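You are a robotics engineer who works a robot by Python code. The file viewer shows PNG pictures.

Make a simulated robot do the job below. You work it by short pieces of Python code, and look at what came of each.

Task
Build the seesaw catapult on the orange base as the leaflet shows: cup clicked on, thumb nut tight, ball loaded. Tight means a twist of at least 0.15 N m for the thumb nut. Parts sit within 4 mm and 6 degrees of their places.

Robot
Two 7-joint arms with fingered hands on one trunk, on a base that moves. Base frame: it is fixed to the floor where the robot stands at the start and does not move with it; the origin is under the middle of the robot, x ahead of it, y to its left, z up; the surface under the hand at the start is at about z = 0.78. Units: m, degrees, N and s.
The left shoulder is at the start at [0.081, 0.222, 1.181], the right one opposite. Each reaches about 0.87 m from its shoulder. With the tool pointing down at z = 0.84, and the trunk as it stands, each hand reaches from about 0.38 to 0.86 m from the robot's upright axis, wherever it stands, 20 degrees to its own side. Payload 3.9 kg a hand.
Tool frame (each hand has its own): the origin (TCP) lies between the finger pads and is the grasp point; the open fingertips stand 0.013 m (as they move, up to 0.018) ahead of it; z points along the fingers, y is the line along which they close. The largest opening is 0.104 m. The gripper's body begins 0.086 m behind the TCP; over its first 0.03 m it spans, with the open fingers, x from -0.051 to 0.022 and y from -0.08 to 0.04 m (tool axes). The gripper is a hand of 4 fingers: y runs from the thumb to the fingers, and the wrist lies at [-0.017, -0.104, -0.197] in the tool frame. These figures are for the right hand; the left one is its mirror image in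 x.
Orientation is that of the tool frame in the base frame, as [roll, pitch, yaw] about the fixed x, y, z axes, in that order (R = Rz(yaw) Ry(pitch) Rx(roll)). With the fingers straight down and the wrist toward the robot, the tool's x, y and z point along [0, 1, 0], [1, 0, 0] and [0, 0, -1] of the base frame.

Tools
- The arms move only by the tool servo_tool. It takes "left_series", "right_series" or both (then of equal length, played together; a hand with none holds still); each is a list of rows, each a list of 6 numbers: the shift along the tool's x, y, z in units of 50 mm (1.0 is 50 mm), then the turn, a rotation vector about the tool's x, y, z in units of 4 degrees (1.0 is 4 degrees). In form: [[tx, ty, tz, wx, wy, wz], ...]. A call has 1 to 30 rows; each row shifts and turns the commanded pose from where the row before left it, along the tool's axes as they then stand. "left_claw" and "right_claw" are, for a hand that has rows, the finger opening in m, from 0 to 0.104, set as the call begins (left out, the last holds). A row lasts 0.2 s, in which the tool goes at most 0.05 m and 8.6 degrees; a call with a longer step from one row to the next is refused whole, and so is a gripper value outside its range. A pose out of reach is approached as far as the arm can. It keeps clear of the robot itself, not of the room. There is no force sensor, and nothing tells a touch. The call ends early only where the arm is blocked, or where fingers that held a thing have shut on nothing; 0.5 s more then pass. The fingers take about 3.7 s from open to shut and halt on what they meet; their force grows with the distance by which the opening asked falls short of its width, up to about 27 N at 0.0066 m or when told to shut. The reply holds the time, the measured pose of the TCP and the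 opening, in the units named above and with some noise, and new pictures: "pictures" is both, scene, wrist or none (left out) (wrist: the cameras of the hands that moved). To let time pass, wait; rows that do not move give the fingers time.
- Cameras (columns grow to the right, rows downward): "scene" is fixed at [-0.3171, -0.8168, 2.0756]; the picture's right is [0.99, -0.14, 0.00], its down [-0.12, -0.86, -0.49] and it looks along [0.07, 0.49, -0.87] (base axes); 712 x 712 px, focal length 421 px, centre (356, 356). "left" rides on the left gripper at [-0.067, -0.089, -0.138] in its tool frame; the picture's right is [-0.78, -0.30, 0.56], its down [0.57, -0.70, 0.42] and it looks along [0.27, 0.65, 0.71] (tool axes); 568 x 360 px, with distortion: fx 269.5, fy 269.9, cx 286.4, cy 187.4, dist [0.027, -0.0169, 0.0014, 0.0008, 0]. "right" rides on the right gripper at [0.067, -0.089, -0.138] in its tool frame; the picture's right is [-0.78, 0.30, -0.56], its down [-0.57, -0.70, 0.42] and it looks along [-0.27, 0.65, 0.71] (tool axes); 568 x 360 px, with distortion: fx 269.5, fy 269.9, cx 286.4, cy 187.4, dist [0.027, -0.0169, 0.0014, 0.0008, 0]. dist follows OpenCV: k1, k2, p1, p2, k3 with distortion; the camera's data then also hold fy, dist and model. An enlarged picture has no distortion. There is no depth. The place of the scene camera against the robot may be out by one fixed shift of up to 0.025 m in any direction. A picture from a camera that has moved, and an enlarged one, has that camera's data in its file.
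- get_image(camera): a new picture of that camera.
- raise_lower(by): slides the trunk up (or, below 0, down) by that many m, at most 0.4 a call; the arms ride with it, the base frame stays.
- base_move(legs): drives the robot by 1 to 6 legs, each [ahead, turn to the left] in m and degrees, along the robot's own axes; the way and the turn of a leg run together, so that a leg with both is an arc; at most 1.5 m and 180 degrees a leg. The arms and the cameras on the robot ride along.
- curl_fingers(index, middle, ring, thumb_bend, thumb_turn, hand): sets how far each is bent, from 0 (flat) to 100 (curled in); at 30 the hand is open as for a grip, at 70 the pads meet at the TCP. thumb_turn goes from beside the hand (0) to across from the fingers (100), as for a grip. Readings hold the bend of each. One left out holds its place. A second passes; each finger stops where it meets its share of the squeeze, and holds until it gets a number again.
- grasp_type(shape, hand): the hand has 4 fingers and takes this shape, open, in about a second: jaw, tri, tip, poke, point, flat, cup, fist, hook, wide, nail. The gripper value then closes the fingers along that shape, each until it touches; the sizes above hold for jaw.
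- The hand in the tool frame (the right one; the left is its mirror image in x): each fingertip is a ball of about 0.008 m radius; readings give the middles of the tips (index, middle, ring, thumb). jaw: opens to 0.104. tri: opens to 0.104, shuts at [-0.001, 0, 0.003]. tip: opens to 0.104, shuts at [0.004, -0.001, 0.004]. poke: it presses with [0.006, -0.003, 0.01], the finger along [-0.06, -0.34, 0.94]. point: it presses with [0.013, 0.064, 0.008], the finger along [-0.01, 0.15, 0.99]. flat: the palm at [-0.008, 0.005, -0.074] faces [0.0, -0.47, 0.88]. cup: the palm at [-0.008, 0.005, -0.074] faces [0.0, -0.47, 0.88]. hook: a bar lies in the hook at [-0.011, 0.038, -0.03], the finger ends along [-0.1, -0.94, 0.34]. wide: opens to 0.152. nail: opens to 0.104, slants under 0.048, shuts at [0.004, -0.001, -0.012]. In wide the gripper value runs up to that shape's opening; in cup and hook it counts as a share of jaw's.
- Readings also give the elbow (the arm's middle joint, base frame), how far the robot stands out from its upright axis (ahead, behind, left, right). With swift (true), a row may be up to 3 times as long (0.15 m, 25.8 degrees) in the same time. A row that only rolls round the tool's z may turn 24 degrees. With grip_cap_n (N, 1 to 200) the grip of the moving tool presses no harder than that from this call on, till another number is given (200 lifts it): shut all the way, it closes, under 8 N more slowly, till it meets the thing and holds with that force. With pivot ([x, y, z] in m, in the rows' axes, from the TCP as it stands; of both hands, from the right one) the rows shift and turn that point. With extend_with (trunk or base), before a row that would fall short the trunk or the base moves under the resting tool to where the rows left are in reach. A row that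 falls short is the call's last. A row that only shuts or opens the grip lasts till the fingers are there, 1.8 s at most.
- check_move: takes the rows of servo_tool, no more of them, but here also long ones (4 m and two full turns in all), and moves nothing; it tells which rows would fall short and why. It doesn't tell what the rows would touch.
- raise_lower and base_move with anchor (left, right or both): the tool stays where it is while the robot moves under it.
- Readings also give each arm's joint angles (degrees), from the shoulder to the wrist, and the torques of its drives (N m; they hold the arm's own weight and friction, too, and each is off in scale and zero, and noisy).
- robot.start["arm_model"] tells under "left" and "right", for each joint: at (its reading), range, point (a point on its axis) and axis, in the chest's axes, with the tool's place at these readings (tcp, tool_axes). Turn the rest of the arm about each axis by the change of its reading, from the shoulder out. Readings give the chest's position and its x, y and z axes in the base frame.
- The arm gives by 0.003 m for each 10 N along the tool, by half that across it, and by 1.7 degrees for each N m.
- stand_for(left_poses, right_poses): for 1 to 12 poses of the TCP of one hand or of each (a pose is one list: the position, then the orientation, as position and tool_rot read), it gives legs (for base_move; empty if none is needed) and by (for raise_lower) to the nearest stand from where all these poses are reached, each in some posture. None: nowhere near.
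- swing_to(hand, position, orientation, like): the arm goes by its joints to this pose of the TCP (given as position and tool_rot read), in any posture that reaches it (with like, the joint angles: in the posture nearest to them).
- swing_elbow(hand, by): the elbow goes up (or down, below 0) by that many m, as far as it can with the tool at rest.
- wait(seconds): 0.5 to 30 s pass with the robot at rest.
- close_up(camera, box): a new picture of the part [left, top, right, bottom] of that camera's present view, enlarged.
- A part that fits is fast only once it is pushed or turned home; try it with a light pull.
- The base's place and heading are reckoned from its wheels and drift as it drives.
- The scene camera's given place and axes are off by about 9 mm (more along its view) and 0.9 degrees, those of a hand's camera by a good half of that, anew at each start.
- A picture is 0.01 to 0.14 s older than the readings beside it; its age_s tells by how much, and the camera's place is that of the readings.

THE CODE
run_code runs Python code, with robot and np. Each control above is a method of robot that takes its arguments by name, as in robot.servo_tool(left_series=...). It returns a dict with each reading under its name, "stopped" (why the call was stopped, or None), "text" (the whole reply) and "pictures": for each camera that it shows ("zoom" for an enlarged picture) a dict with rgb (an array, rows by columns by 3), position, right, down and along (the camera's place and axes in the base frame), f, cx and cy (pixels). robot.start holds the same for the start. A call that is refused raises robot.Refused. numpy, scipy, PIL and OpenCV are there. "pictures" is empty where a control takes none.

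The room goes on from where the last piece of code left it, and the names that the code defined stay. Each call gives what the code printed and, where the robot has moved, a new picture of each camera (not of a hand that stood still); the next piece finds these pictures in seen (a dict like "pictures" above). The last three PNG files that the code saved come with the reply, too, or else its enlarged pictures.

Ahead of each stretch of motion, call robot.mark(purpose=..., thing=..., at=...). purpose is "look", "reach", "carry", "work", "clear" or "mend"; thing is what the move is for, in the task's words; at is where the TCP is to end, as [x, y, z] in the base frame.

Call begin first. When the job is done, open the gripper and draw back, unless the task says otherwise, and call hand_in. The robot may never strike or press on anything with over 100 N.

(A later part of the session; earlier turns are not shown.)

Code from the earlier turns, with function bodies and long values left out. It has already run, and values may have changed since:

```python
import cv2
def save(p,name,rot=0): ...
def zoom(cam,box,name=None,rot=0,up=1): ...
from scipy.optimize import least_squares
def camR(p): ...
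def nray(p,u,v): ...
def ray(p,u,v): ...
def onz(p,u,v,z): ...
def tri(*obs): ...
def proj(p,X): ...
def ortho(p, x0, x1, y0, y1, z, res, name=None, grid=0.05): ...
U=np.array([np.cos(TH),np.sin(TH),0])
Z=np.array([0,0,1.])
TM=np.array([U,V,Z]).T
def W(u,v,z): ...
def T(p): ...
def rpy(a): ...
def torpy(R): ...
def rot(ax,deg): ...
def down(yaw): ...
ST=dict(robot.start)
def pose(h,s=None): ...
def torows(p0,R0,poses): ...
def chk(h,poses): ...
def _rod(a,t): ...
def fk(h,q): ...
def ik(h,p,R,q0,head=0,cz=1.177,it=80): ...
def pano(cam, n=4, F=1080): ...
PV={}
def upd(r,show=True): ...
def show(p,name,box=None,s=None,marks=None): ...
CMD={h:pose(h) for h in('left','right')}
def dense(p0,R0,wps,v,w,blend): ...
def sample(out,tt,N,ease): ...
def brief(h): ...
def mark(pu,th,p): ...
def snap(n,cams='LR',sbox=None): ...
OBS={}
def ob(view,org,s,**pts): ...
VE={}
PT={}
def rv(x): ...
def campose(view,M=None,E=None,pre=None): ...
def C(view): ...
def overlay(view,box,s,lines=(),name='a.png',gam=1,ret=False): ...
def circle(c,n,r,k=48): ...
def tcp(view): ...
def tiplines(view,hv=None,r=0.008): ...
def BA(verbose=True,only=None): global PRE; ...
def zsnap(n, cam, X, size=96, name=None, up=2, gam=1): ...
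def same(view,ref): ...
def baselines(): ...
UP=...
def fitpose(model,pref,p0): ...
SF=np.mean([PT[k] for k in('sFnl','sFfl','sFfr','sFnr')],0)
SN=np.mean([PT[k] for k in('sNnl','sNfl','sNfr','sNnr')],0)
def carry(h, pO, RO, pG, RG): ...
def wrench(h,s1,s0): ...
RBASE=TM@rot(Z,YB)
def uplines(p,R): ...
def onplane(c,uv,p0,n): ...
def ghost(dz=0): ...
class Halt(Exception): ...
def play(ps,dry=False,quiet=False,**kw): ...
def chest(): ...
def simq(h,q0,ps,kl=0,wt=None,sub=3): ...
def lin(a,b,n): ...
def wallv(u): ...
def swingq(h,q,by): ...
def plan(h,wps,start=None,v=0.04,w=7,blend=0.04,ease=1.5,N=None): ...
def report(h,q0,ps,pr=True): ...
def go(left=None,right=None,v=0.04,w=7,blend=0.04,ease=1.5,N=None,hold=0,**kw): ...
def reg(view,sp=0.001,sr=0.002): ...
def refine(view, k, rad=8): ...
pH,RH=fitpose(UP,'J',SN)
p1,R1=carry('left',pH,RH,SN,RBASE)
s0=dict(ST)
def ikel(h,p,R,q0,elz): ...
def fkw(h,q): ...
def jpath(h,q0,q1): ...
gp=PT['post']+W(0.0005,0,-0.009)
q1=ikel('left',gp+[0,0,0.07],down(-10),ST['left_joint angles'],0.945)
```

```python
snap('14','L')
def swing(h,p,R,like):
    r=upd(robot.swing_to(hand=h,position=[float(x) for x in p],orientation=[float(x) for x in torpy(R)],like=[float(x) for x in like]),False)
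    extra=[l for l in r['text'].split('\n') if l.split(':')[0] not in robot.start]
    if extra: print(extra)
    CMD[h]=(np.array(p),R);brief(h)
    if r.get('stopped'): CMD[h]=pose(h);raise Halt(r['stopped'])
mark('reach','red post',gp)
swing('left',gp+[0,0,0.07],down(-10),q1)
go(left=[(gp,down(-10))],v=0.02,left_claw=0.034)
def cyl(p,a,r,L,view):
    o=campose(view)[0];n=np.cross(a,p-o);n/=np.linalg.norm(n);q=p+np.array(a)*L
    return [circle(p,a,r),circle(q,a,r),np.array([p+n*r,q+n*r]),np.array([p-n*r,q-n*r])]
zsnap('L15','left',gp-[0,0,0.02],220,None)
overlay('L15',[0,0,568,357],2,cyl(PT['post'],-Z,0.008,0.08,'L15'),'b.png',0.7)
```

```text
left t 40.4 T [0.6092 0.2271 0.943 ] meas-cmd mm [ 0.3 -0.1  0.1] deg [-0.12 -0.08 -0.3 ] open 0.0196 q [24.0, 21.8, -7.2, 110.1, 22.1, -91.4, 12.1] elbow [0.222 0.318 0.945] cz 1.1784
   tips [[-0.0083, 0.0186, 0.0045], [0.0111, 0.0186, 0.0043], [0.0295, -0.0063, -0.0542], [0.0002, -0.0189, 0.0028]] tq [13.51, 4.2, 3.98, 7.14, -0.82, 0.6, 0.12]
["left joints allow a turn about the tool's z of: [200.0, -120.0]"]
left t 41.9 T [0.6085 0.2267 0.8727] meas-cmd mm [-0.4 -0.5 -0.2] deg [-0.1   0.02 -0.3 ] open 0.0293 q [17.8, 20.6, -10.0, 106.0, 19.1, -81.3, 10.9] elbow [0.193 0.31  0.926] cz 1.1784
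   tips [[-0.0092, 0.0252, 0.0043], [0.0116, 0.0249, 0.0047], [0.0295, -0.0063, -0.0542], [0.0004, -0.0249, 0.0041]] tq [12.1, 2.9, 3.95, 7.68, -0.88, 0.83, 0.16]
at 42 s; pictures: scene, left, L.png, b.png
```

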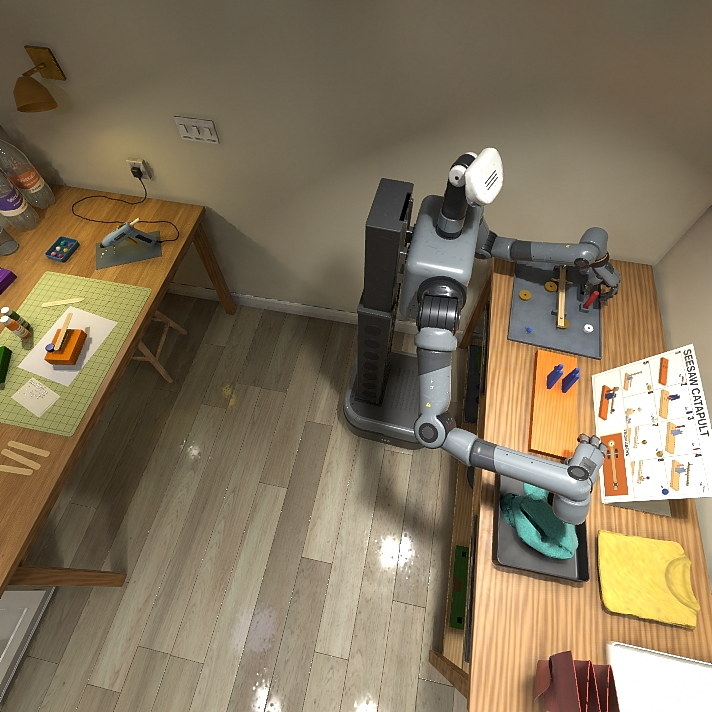

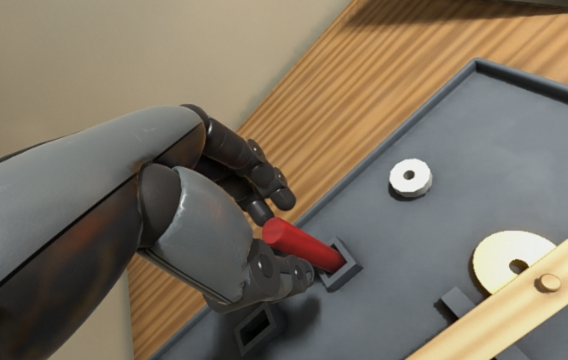

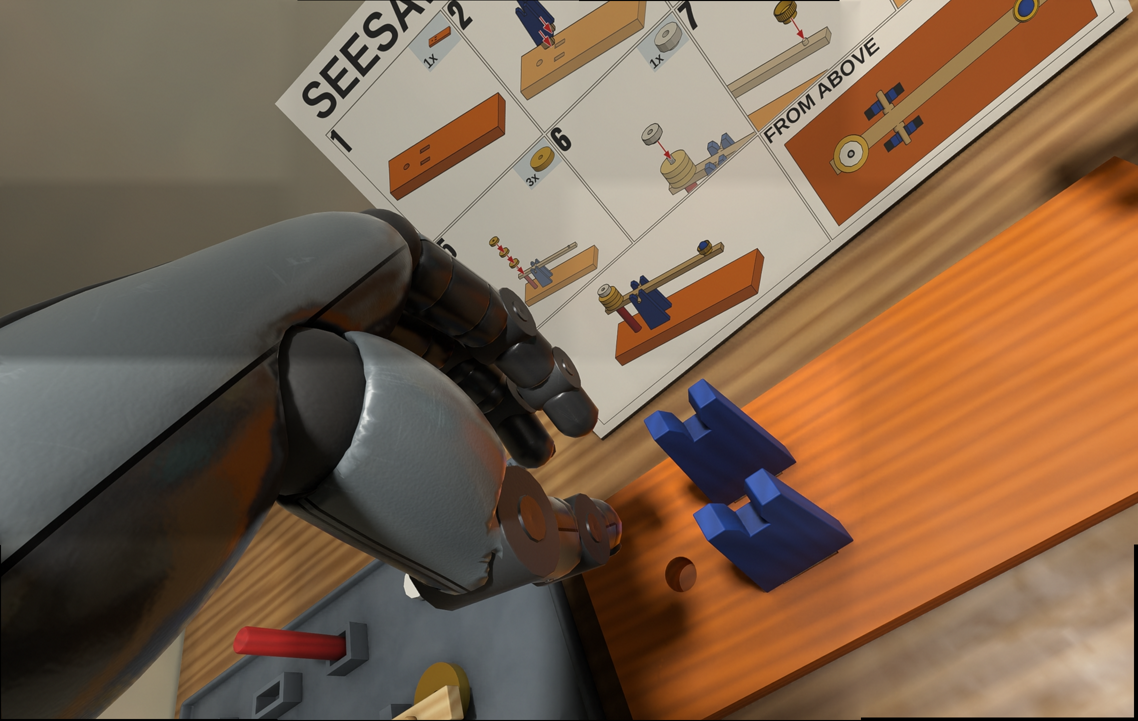

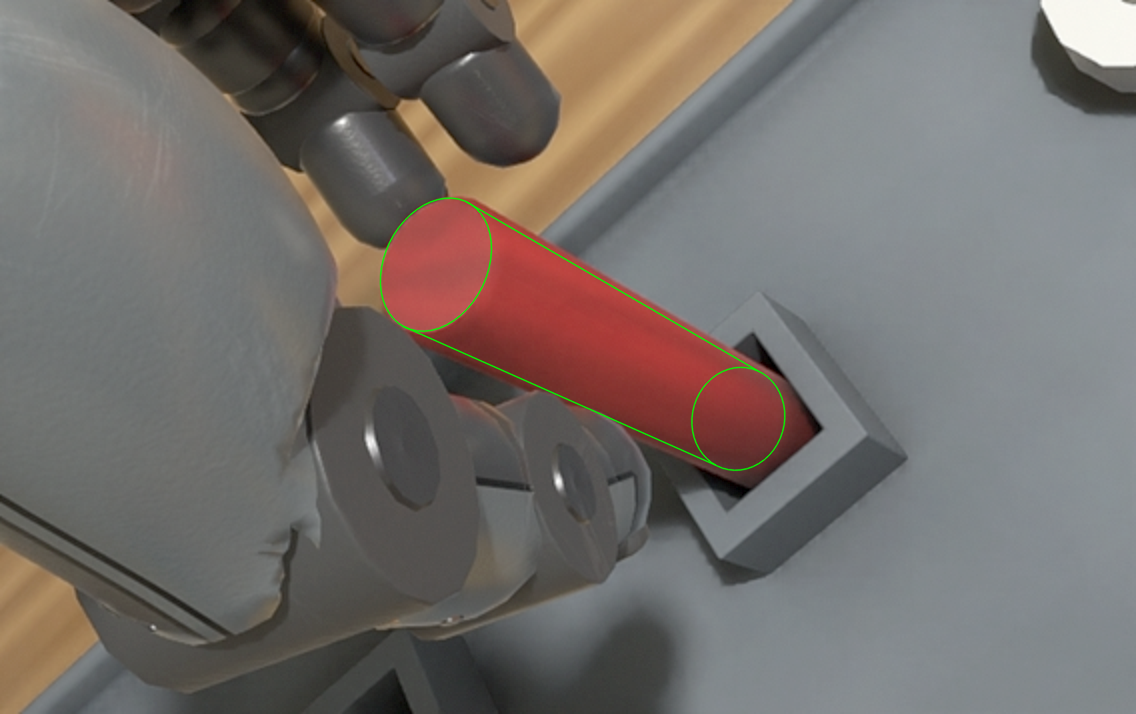

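```python
snap('15p','L')
go(left=[(gp-0.001*U,down(-10))],N=1,left_claw=0.0,hold=4,grip_cap_n=15)
if not 0.006<ST['left_opening']<0.02: raise Halt('grip?')
g=CMD['left'][0];Rg=CMD['left'][1]
tgt=PT['hole']+W(-0.0005,0,0.088+0.009)
mark('carry','red post',tgt)
go(left=[(g+[0,0,0.022],Rg,0.012),(g+[0,0,0.055],Rg,0.025),(tgt+[0,0,0.025],Rg),(tgt,Rg,0.015)],blend=0.02)
snap('16','L')
zsnap('R16','right',PT['hole']+[0,0,0.045],170);same('R16','R12')
zsnap('S16','scene',SN+[0,0,0.04],118)
pb=PT['hole']+[0,0,0.009]
overlay('R16',[140,0,480,357],3.5,[],'a.png',0.7)
overlay('L16',[1030,680,1730,1380],2,[],'b.png',0.7)
overlay('S16',[290,170,550,400],4,[],'c.png',0.7)
```

```text
["left joints allow a turn about the tool's z of: [200.0, -120.0]"]
left t 43.4 T [0.6076 0.2272 0.8741] meas-cmd mm [-0.3 -0.   1.2] deg [-0.1   0.02 -0.2 ] open 0.0084 q [17.7, 20.5, -10.0, 106.3, 19.0, -81.5, 11.0] elbow [0.193 0.31  0.926] cz 1.1784
   tips [[-0.0078, 0.0137, 0.0042], [0.0114, 0.013, 0.0033], [0.0302, -0.007, -0.059], [0.0003, -0.0118, 0.0028]] tq [12.21, 4.55, 4.5, 7.76, -0.75, 0.69, 0.1]
["left joints allow a turn about the tool's z of: [240.0, -40.0]"]
left t 46.7 T [ 0.509  -0.0649  0.9066] meas-cmd mm [ 0.7 -0.1 -0.4] deg [-0.  -0.  -0.2] open 0.0084 q [35.4, 14.3, -53.0, 111.0, 7.2, -95.4, 56.7] elbow [0.26  0.25  0.954] cz 1.1783
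   tips [[-0.0078, 0.0137, 0.0042], [0.0114, 0.013, 0.0033], [0.0295, -0.0056, -0.0639], [0.0003, -0.0118, 0.0028]] tq [11.19, -2.41, 5.92, 6.55, -1.24, 0.53, 0.1]
at 47 s; pictures: scene, left, a.png, b.png, c.png
```

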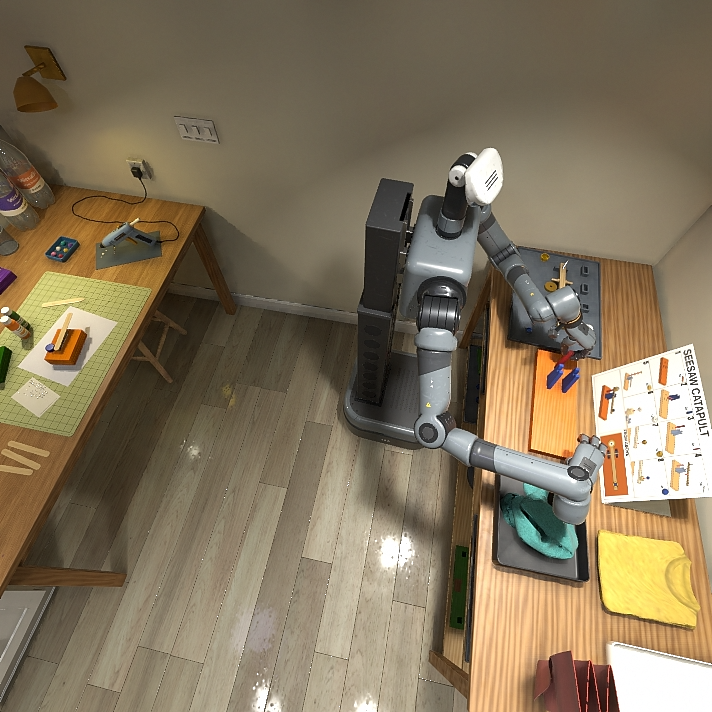

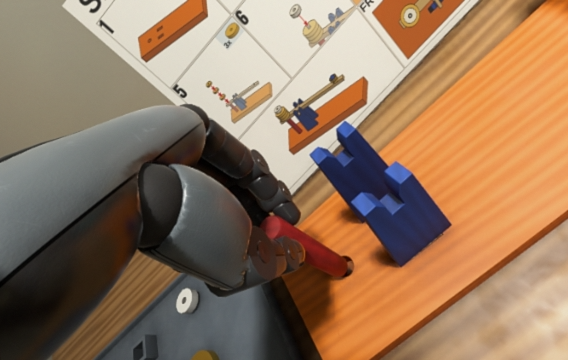

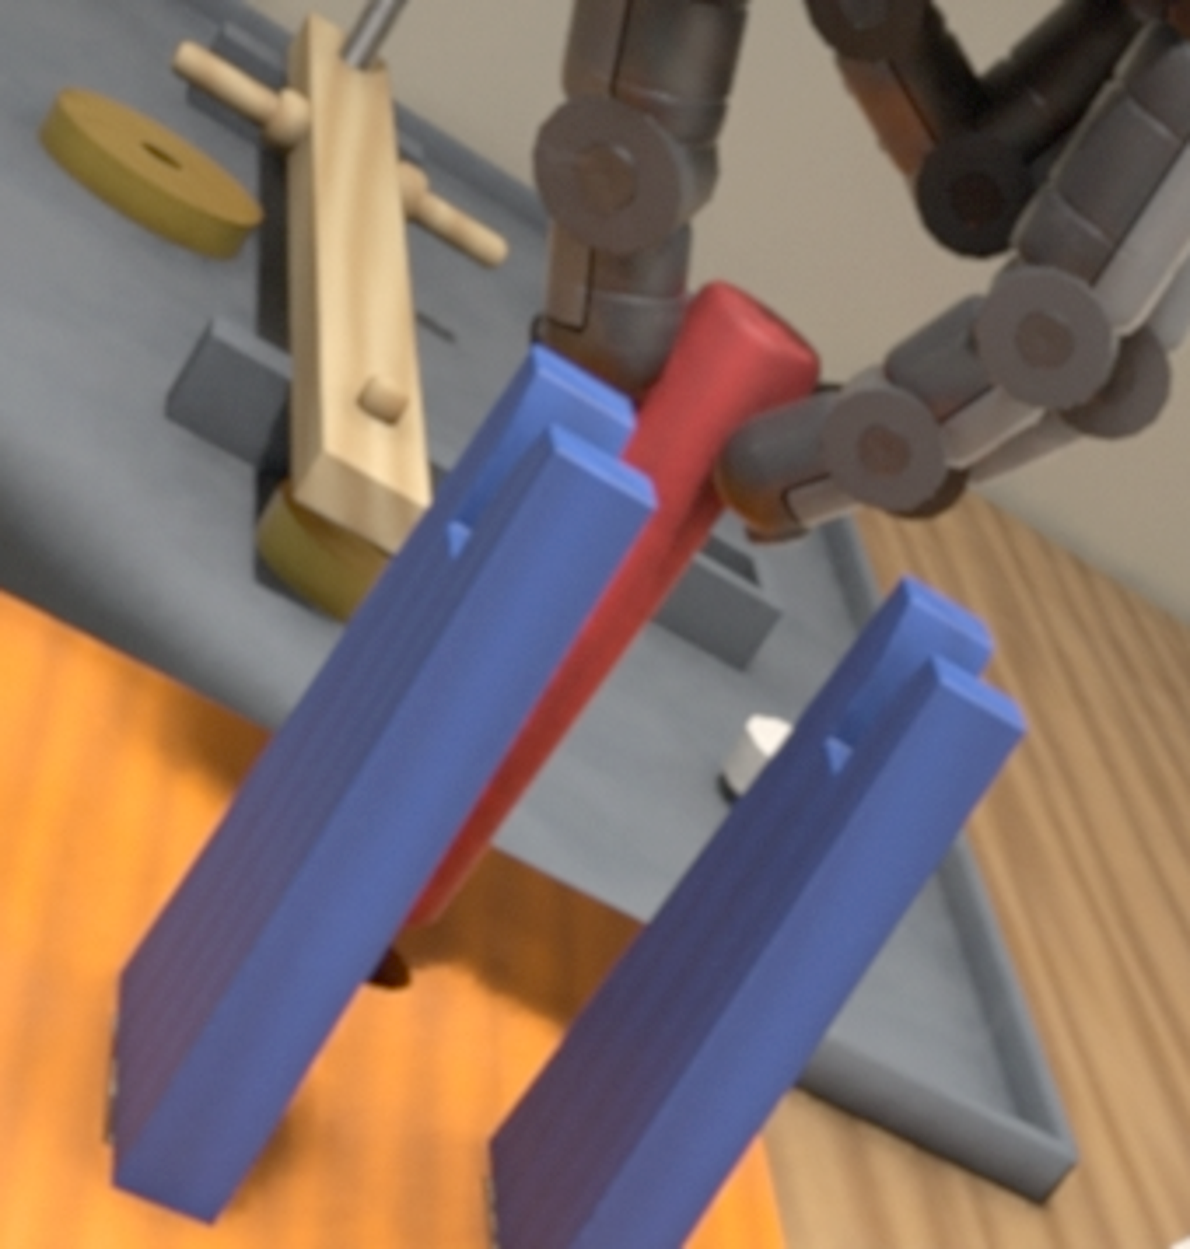

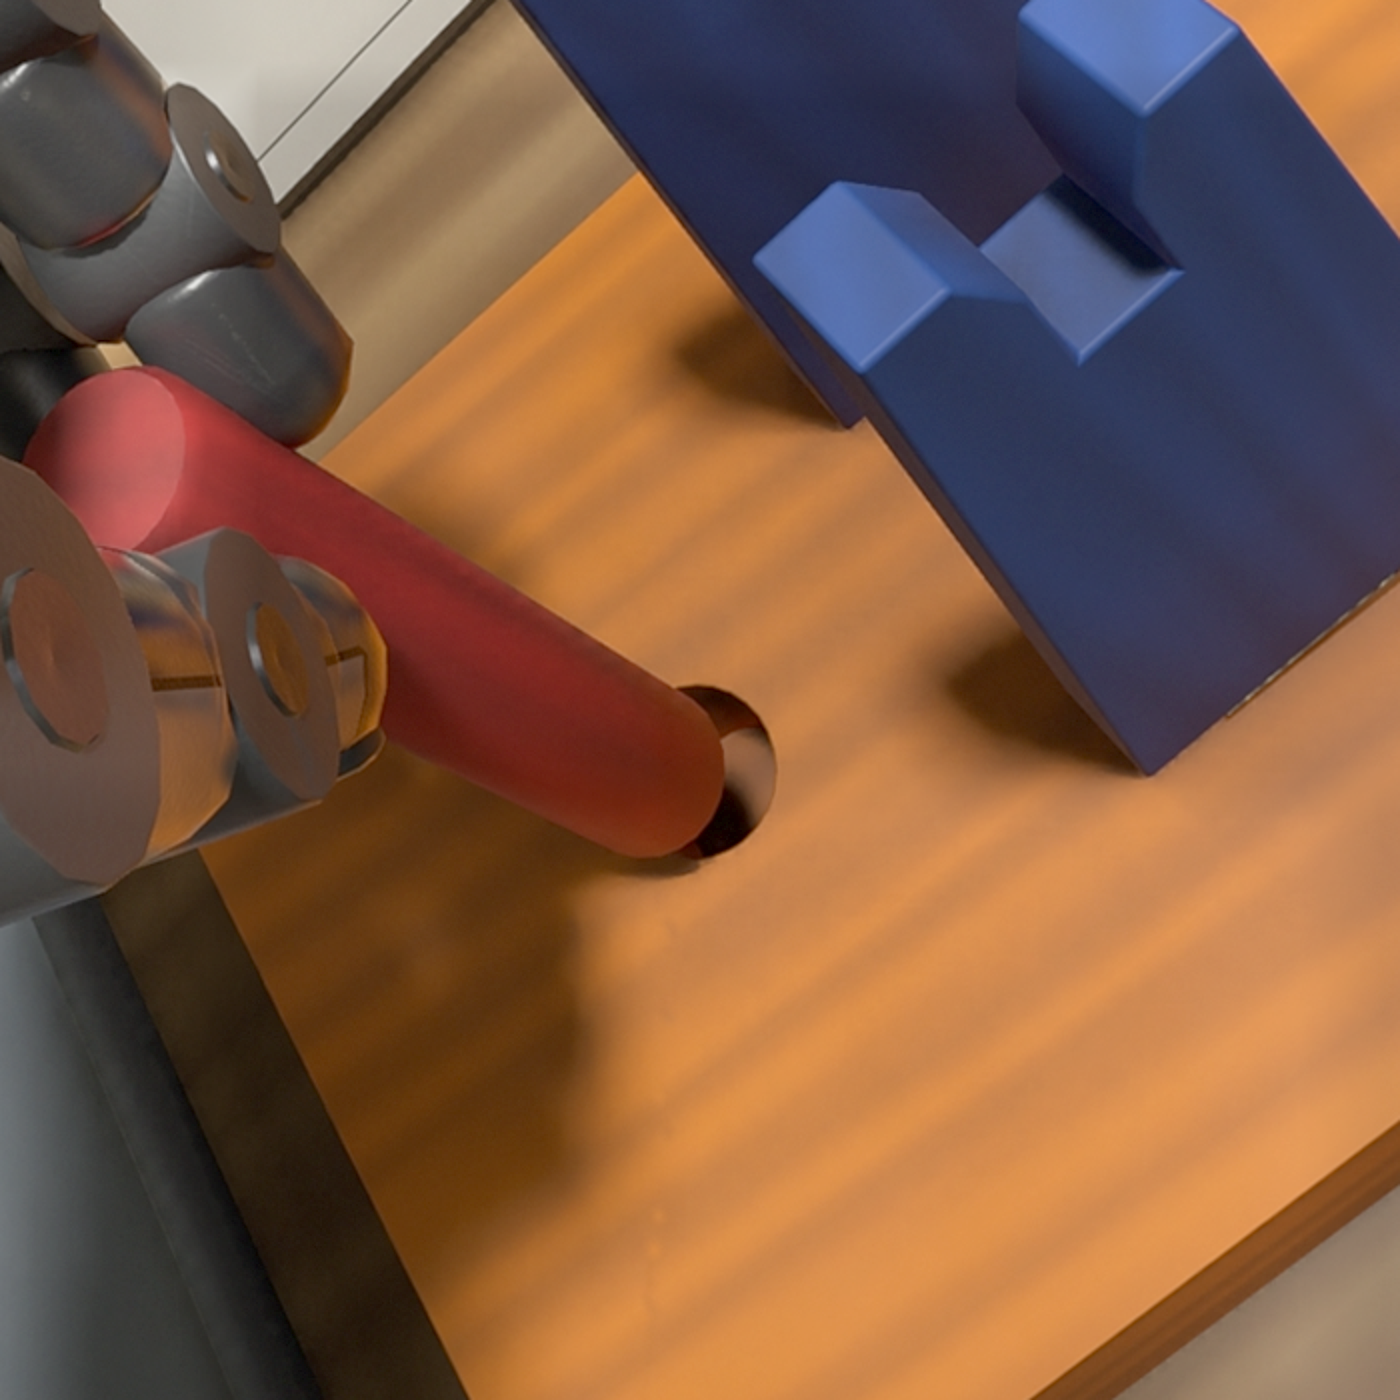

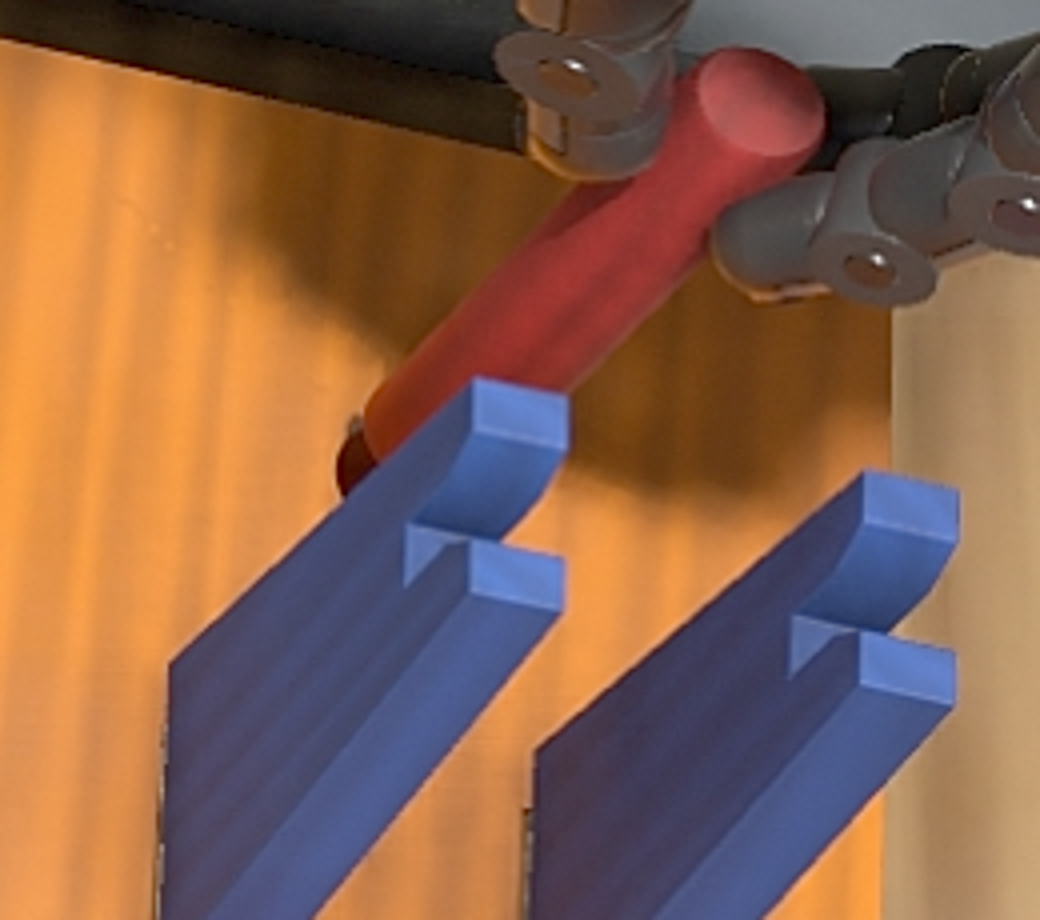

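```python
ob('S16',(290,170),4,Nnlt=(473,376),Nflt=(569,395),Nnrt=(468,595),Nfrt=(565,613),Nnls=(169,664),Nnnl=(406,523),Nnnr=(404,586),Fnlt=(863,471),Fflt=(960,491),Fnrt=(858,687),Ffrt=(956,706),Fnls=(535,750))
ob('L16',(1030,680),2,Nnlt=(861,375),Nflt=(752,259),Nnrt=(1240,29),Nnls=(1150,776),Nnnl=(1079,363),Nnnr=(1184,269),Fnls=(847,431))
ob('R16',(140,0),3.5,Nnlt=(535,342),Nfrt=(659,503),Nnls=(121,976),Fnlt=(905,574),Ffrt=(1028,729),Fnls=(491,1142),w1=(160,155),bmnr=(326,452))
BA('Nnlt Nflt Nnrt Nfrt Nnls Nnnl Nnnr Fnlt Ffrt Fnls hole'.split(),['L16','R16','S16'])
def px(view,org,s,pts):
    off=0 if PV[view]['cam']=='scene' or PV[view].get('z') else -0.5
    return [ray(C(view),org[0]+(u+0.5)/s+off,org[1]+(v+0.5)/s+off) for u,v in pts]
def fitaxis(p0,items,tilt0=(0,0),stilt=0.05,sp=0.02):
    # items: (kind, rays, height along the axis, radius); kinds: side, rim, pt
    def res(x):
        p=x[:3];a=np.array([x[3],x[4],1.]);a/=np.linalg.norm(a);r=[]
        for kind,rays,h,rad in items:
            c=p+a*h
            for o,d in rays:
                if kind=='side': n=np.cross(a,d);r.append(abs((o-p)@n)/np.linalg.norm(n)-rad)
                elif kind=='rim':
                    X=o+d*((c-o)@a)/(d@a);e=X-c;t=np.cross(a,e);t/=np.linalg.norm(t);n=np.cross(t,d);n/=np.linalg.norm(n)
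                    r.append((np.linalg.norm(e)-rad)*abs(n@e)/np.linalg.norm(e))
                else: r+=list(np.cross(c-o,d))
        return np.r_[np.array(r)/0.0002,(x[3:]-tilt0)/stilt,(x[:3]-p0)/sp]
    s=least_squares(res,np.r_[p0,tilt0],x_scale=1e-3,loss='soft_l1',f_scale=2);a=np.r_[s.x[3:],1];a/=np.linalg.norm(a)
    sd=np.sqrt(np.diag(np.linalg.inv(s.jac.T@s.jac)))
    print('p',T(s.x[:3]),'axis deg',np.degrees(T(a)[:2]).round(2),'res mm',(s.fun[:-5]*0.2).round(2),'sd',(sd*1000).round(2));return s.x[:3],a
pP,aP=fitaxis(PT['hole']+[0,0,0.009],[('side',px('L16',(1030,680),2,[(200,392),(450,548),(650,675),(420,754),(590,840)]),0,0.009),
('rim',px('L16',(1030,680),2,[(185,435),(165,385),(157,520),(60,410)]),0.097,0.008),('rim',px('L16',(1030,680),2,[(724,765),(697,838),(645,858),(708,715)]),0.001,0.009),
('side',px('R16',(140,0),3.5,[(690,558),(520,805),(465,885),(670,355)]),0,0.009),
('side',px('S16',(290,170),4,[(540,222),(420,345),(600,357),(690,268)]),0,0.009),('pt',px('S16',(290,170),4,[(760,102)]),0.097,0)])
print(T(pP-PT['hole']))
```

```text
cost 128.20154108077026 dof 349 pre [-0.0006 -0.0011 -0.0011]
left [ 1.1  3.8  4.7 -9.   0.1  5.7  1.7] +- [0.4 0.4 0.6 1.3 1.3 1.  1.5]
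right [ 1.  -6.7 -5.2  0.1  1.9 -1.2  0.4] +- [0.5 0.5 0.7 1.1 1.2 1.  1.1]
scene [-5.4 -8.  23.3 -7.7  5.   6.7 -0.2] +- [1.9 1.7 2.3 1.  1.3 1.  1.8]
L16 rms 0.17 [] [ 0.1 -0.2  0.1  0.  -0.7 -0.4]
R16 rms 0.27 [] [-0.5  0.  -0.3 -0.3  0.2 -0.3]
S16 rms 0.15 [] 
Nnlt [ 0.4779 -0.1098  0.9095] [0.5 0.4 0.6]
Nflt [ 0.4897 -0.1098  0.9098] [0.5 0.4 0.7]
Nnrt [ 0.4784 -0.1417  0.9089] [0.5 0.4 0.6]
Nfrt [ 0.4897 -0.142   0.9098] [0.5 0.5 0.6]
Nnls [ 0.4783 -0.101   0.8097] [0.5 0.4 0.7]
Nnnl [ 0.478  -0.121   0.8895] [0.5 0.4 0.7]
Nnnr [ 0.4779 -0.1306  0.8898] [0.5 0.4 0.7]
Fnlt [ 0.5265 -0.1115  0.9095] [0.6 0.5 0.6]
Ffrt [ 0.5378 -0.1431  0.9095] [0.6 0.5 0.6]
Fnls [ 0.5272 -0.102   0.8097] [0.5 0.4 0.7]
hole [ 0.5089 -0.0647  0.8101] [0.4 0.4 0.5]
p [ 0.508  -0.0622  0.8189] axis deg [ 1.69 -0.67] res mm [ 0.04  0.07 -0.08 -0.33  0.03 -0.16  0.12 -0.43 -0.21 -0.12  0.16  0.01  0.06 -0.58  0.1   0.33 -1.36 -0.02 -0.12 -0.55 -0.63 -0.03  0.19  0.07] sd [0.16 0.1  0.31 2.7  1.68]
[-0.0009  0.0025  0.0087]
at 47 s; pictures: none, as the robot has not moved
```

```python
def align(a,b=Z):
    n=np.cross(a,b);s=np.linalg.norm(n)
    return np.eye(3) if s<1e-9 else rv(n/s*np.arctan2(s,np.dot(a,b)))
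p1,R1=carry('left',pP,np.eye(3),PT['hole']-[0,0,0.019],align(aP))
s0=dict(ST)
mark('carry','red post',p1)
go(left=[(p1+[0,0,0.0225],R1,0.004),(p1+[0,0,0.014],R1,0.004),(p1-[0,0,0.003],R1,0.006)],blend=0.002)
print(wrench('left',ST,s0))
zsnap('R17','right',PT['hole']+[0,0,0.045],170);same('R17','R16')
zsnap('L17','left',PT['hole']+[0,0,0.04],200)
overlay('R17',[140,0,480,357],2.5,cyl(PT['hole'],Z,0.009,0.078,'R17'),'a.png',0.7)
overlay('L17',[0,0,568,357],2,cyl(PT['hole'],Z,0.009,0.078,'L17'),'b.png',0.7)
```

```text
["left joints allow a turn about the tool's z of: [240.0, -50.0]"]
left t 48.5 T [ 0.5064 -0.0669  0.8784] meas-cmd mm [-0.2 -0.7  2.1] deg [0.18 0.05 0.21] open 0.0084 q [32.4, 15.3, -55.9, 109.7, 3.2, -90.5, 58.7] elbow [0.248 0.26  0.945] cz 1.1784
   tips [[-0.0078, 0.0137, 0.0042], [0.0114, 0.013, 0.0033], [0.0295, -0.0056, -0.0639], [0.0003, -0.0118, 0.0028]] tq [9.84, -1.58, 4.9, 6.21, -0.82, 0.23, 0.09]
(array([-1.4,  0.4, -2. ]), array([-1.35,  0.83, -1.02, -0.34,  0.42, -0.3 , -0.01]))
at 48 s; pictures: scene, left, a.png, b.png
```

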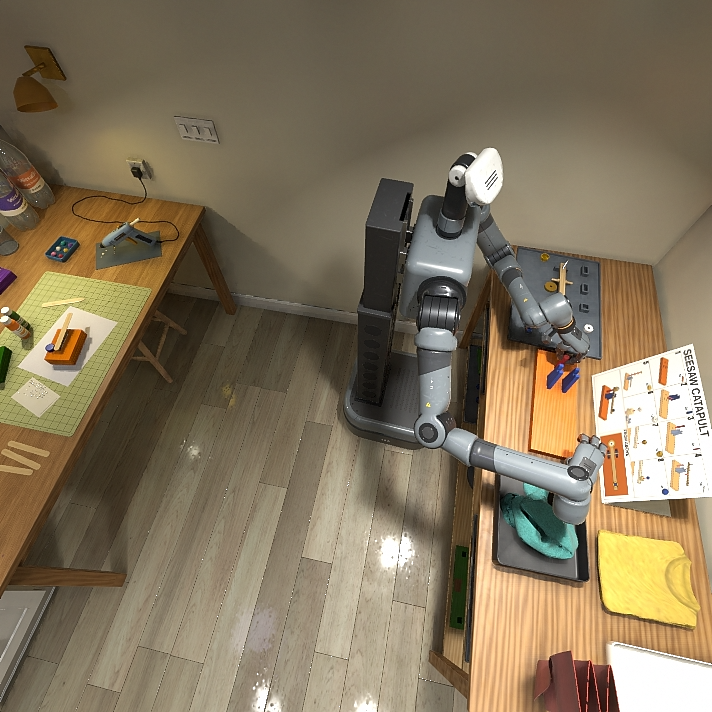

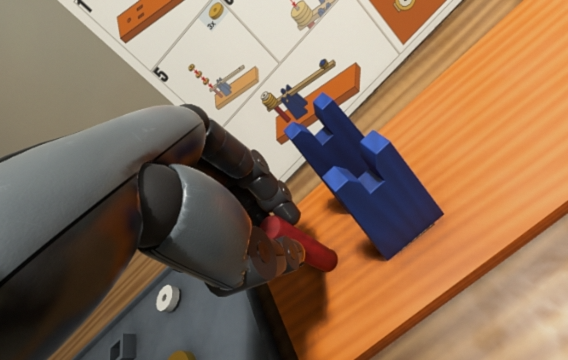

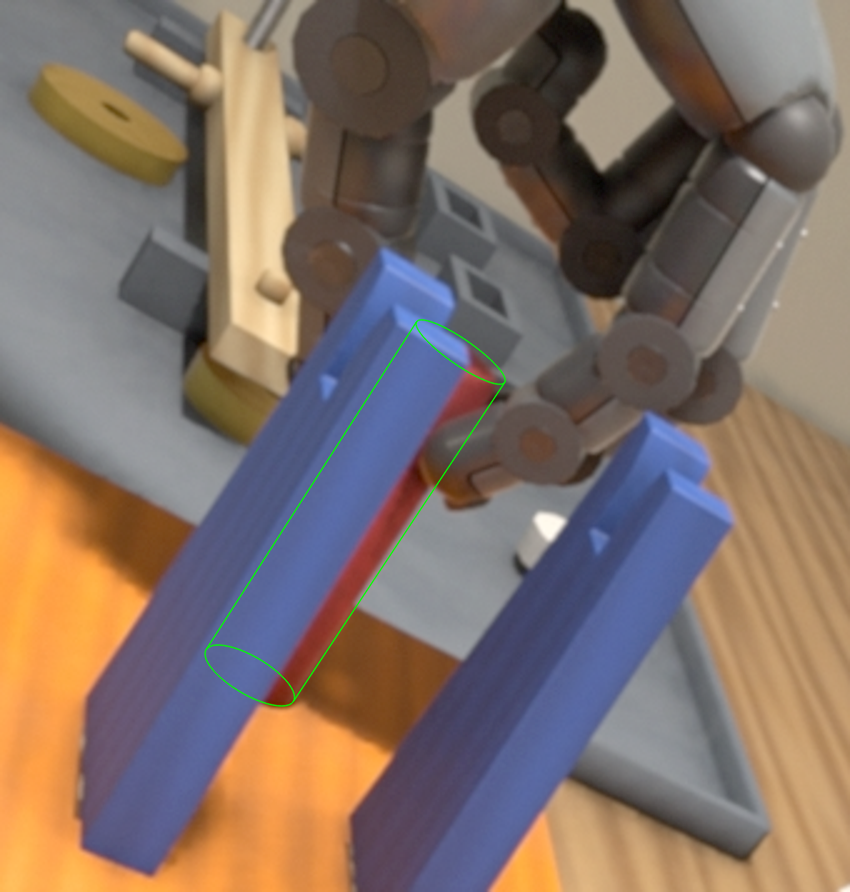

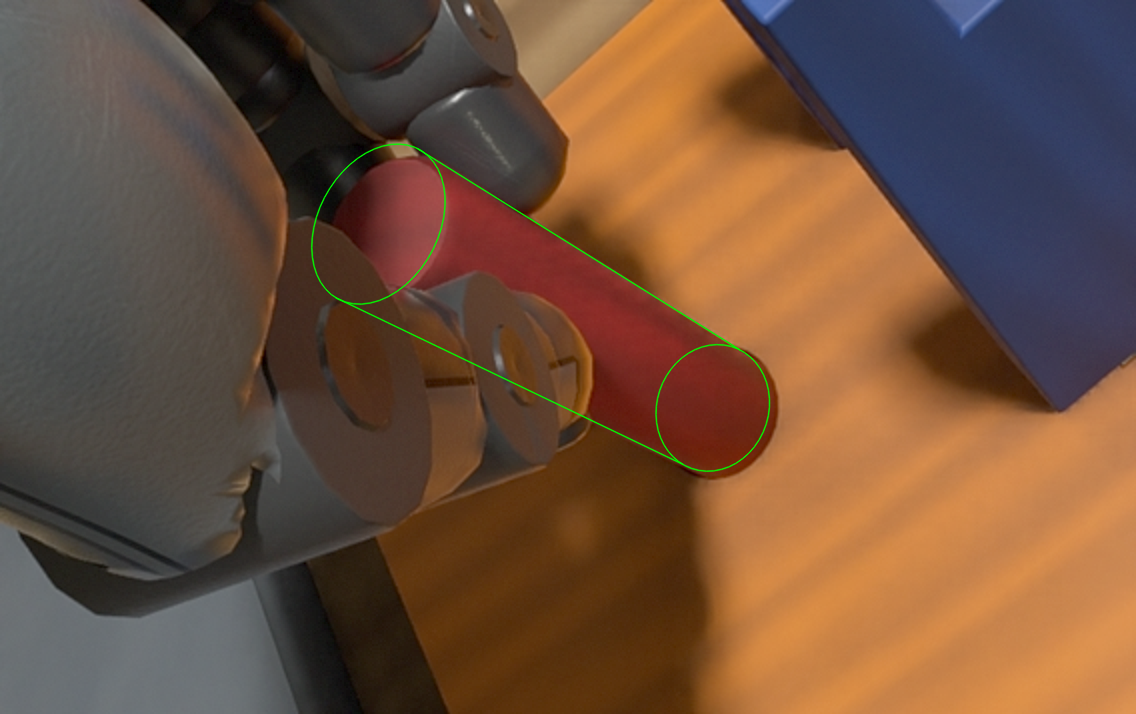

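```python
mark('work','red post',p1)
go(left=[(p1-[0,0,0.007],R1,0.004)],ease=0.5);print(wrench('left',ST,s0))
mark('clear','red post',p1)
go(left=[(p1,R1,0.005)],ease=0.5,hold=1,left_claw=0.03,quiet=True)
for k in 'bmnr bmfr bmnl stud peg w1 w2 w3 nut cup ball'.split(): print(k,T(PT[k]))
d=T(PT['bmnl']-PT['bmnr']);YBM=-np.degrees(np.arctan2(d[0],d[1]));print(YBM)
RM=TM@rot(Z,YBM);pM=(PT['bmnr']+PT['bmfr'])/2+RM@[0,0.210,-0.006]
def beamlines(p,R,view):
    P=lambda *a:p+R@np.array(a)
    L=[np.array([P(-.01,-.21,z),P(.01,-.21,z),P(.01,.088,z),P(-.01,.088,z),P(-.01,-.21,z)]) for z in(.006,)]+[np.array([P(.01,-.21,-.006),P(-.01,-.21,-.006),P(-.01,.088,-.006)])]
    return L+cyl(P(-.04,0,0),R[:,0],.004,.08,view)+cyl(P(0,.062,.006),R[:,2],.004,.042,view)+cyl(P(0,-.178,.006),R[:,2],.004,.007,view)
overlay('L0',[1400,680,2276,1060],1.6,beamlines(pM,RM,'L0'),'a.png')
overlay('L15p',[1500,880,2276,1440],1.6,beamlines(pM,RM,'L15p'),'b.png')
overlay('R2',[580,200,760,460],4,beamlines(pM,RM,'R2'),'c.png')
```

```text
["left joints allow a turn about the tool's z of: [240.0, -50.0]"]
left t 49.1 T [ 0.506  -0.066   0.8755] meas-cmd mm [-0.6  0.2  3.2] deg [ 0.04 -0.13  0.21] open 0.0089 q [32.3, 15.3, -56.0, 109.5, 3.0, -90.1, 58.8] elbow [0.248 0.26  0.945] cz 1.1771
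   tips [[-0.0078, 0.0137, 0.0042], [0.0114, 0.013, 0.0033], [0.0295, -0.0056, -0.0639], [0.0003, -0.0118, 0.0028]] tq [7.27, -1.81, 3.32, 3.95, 0.17, -0.24, 0.06]
(array([-2.1,  0.1, -8.2]), array([-3.92,  0.6 , -2.6 , -2.6 ,  1.41, -0.77, -0.04]))
bmnr [0.5073 0.1084 0.8154]
bmfr [0.5268 0.1085 0.8155]
bmnl [0.5113 0.4062 0.8155]
stud [0.5206 0.3804 0.8578]
peg [0.5174 0.1404 0.8216]
w1 [0.4861 0.2986 0.7946]
w2 [0.3941 0.2339 0.7946]
w3 [0.5325 0.1388 0.7947]
nut [0.6202 0.1358 0.7993]
cup [0.4562 0.436  0.8053]
ball [0.4167 0.0792 0.7942]
-0.7716174271739072
at 50 s; pictures: scene, left, a.png, b.png, c.png
```

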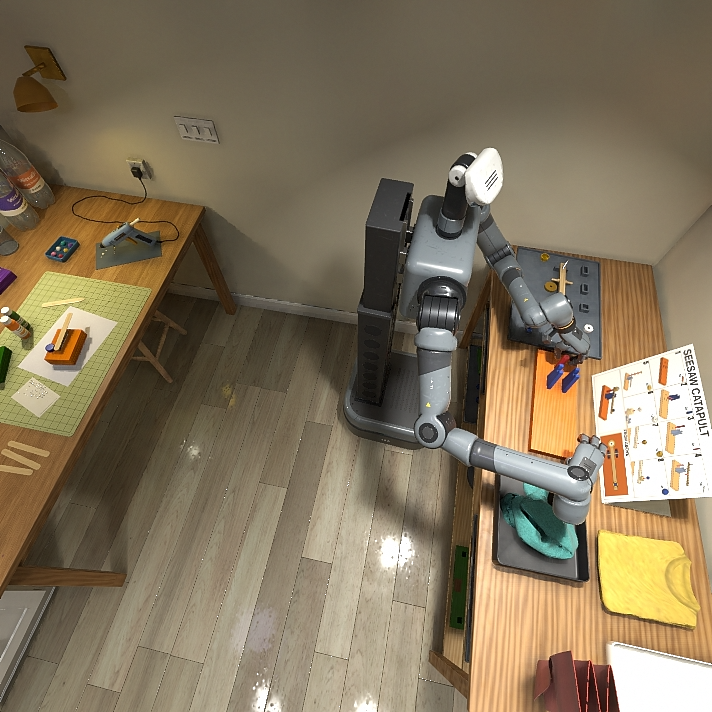

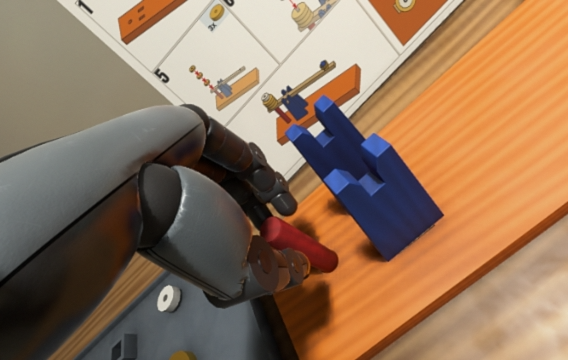

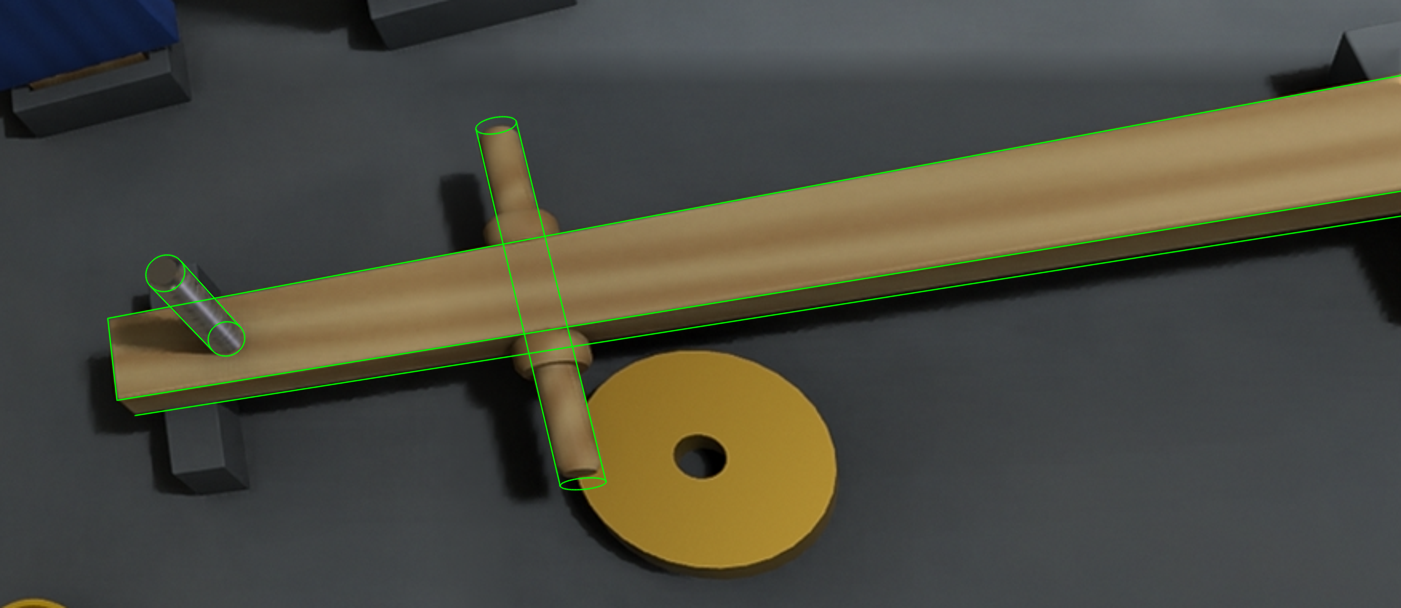

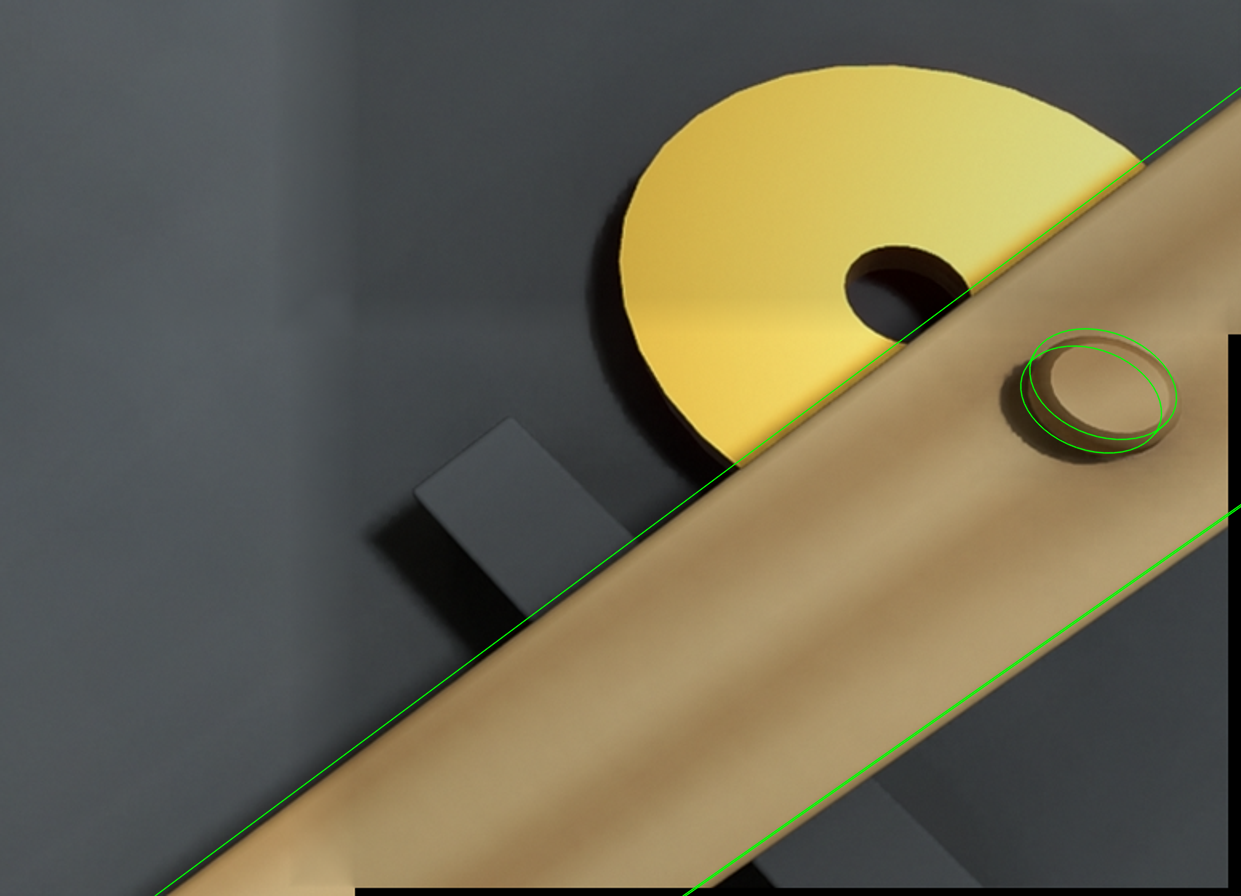

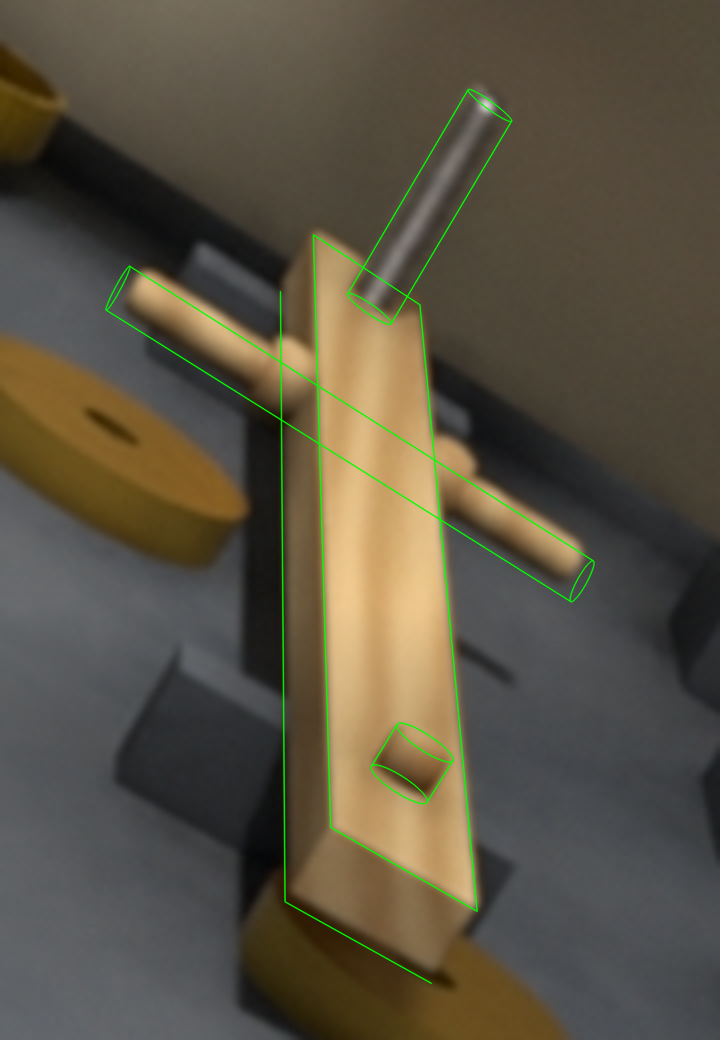

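```python
pM=(PT['bmnr']+PT['bmfr'])/2+RM@[0,0.210,-0.0055]
def beamlines(p,R,view):
    P=lambda *a:p+R@np.array(a);t=.0055
    L=[np.array([P(-.01,-.21,t),P(.01,-.21,t),P(.01,.088,t),P(-.01,.088,t),P(-.01,-.21,t)]),np.array([P(.01,-.21,-t),P(-.01,-.21,-t),P(-.01,.088,-t)])]
    return L+cyl(P(-.038,0,0),R[:,0],.004,.076,view)+cyl(P(0,.062,t),R[:,2],.0035,.043,view)+cyl(P(0,-.178,t),R[:,2],.004,.007,view)
gb=pM+RM@[0.0015,-0.058,0.003];Rb=down(YBM-1.3)
wps=[(p1+[0,0,0.05],R1,0.022),(gb+[0,0,0.07],Rb,0.045),(gb,Rb,0.018)]
go(left=wps,blend=0.028,dry=True)
```

```text
left wall gap 0.064 elbow zmin 0.947 end [0.097 0.412 0.958] q [ -0.  43. -21. 120.  19. -68.  36.] margins [ 66.  38.  92.  15. 139.  18. 114.]
15 rows ['every row is in reach']
at 50 s; pictures: scene
```

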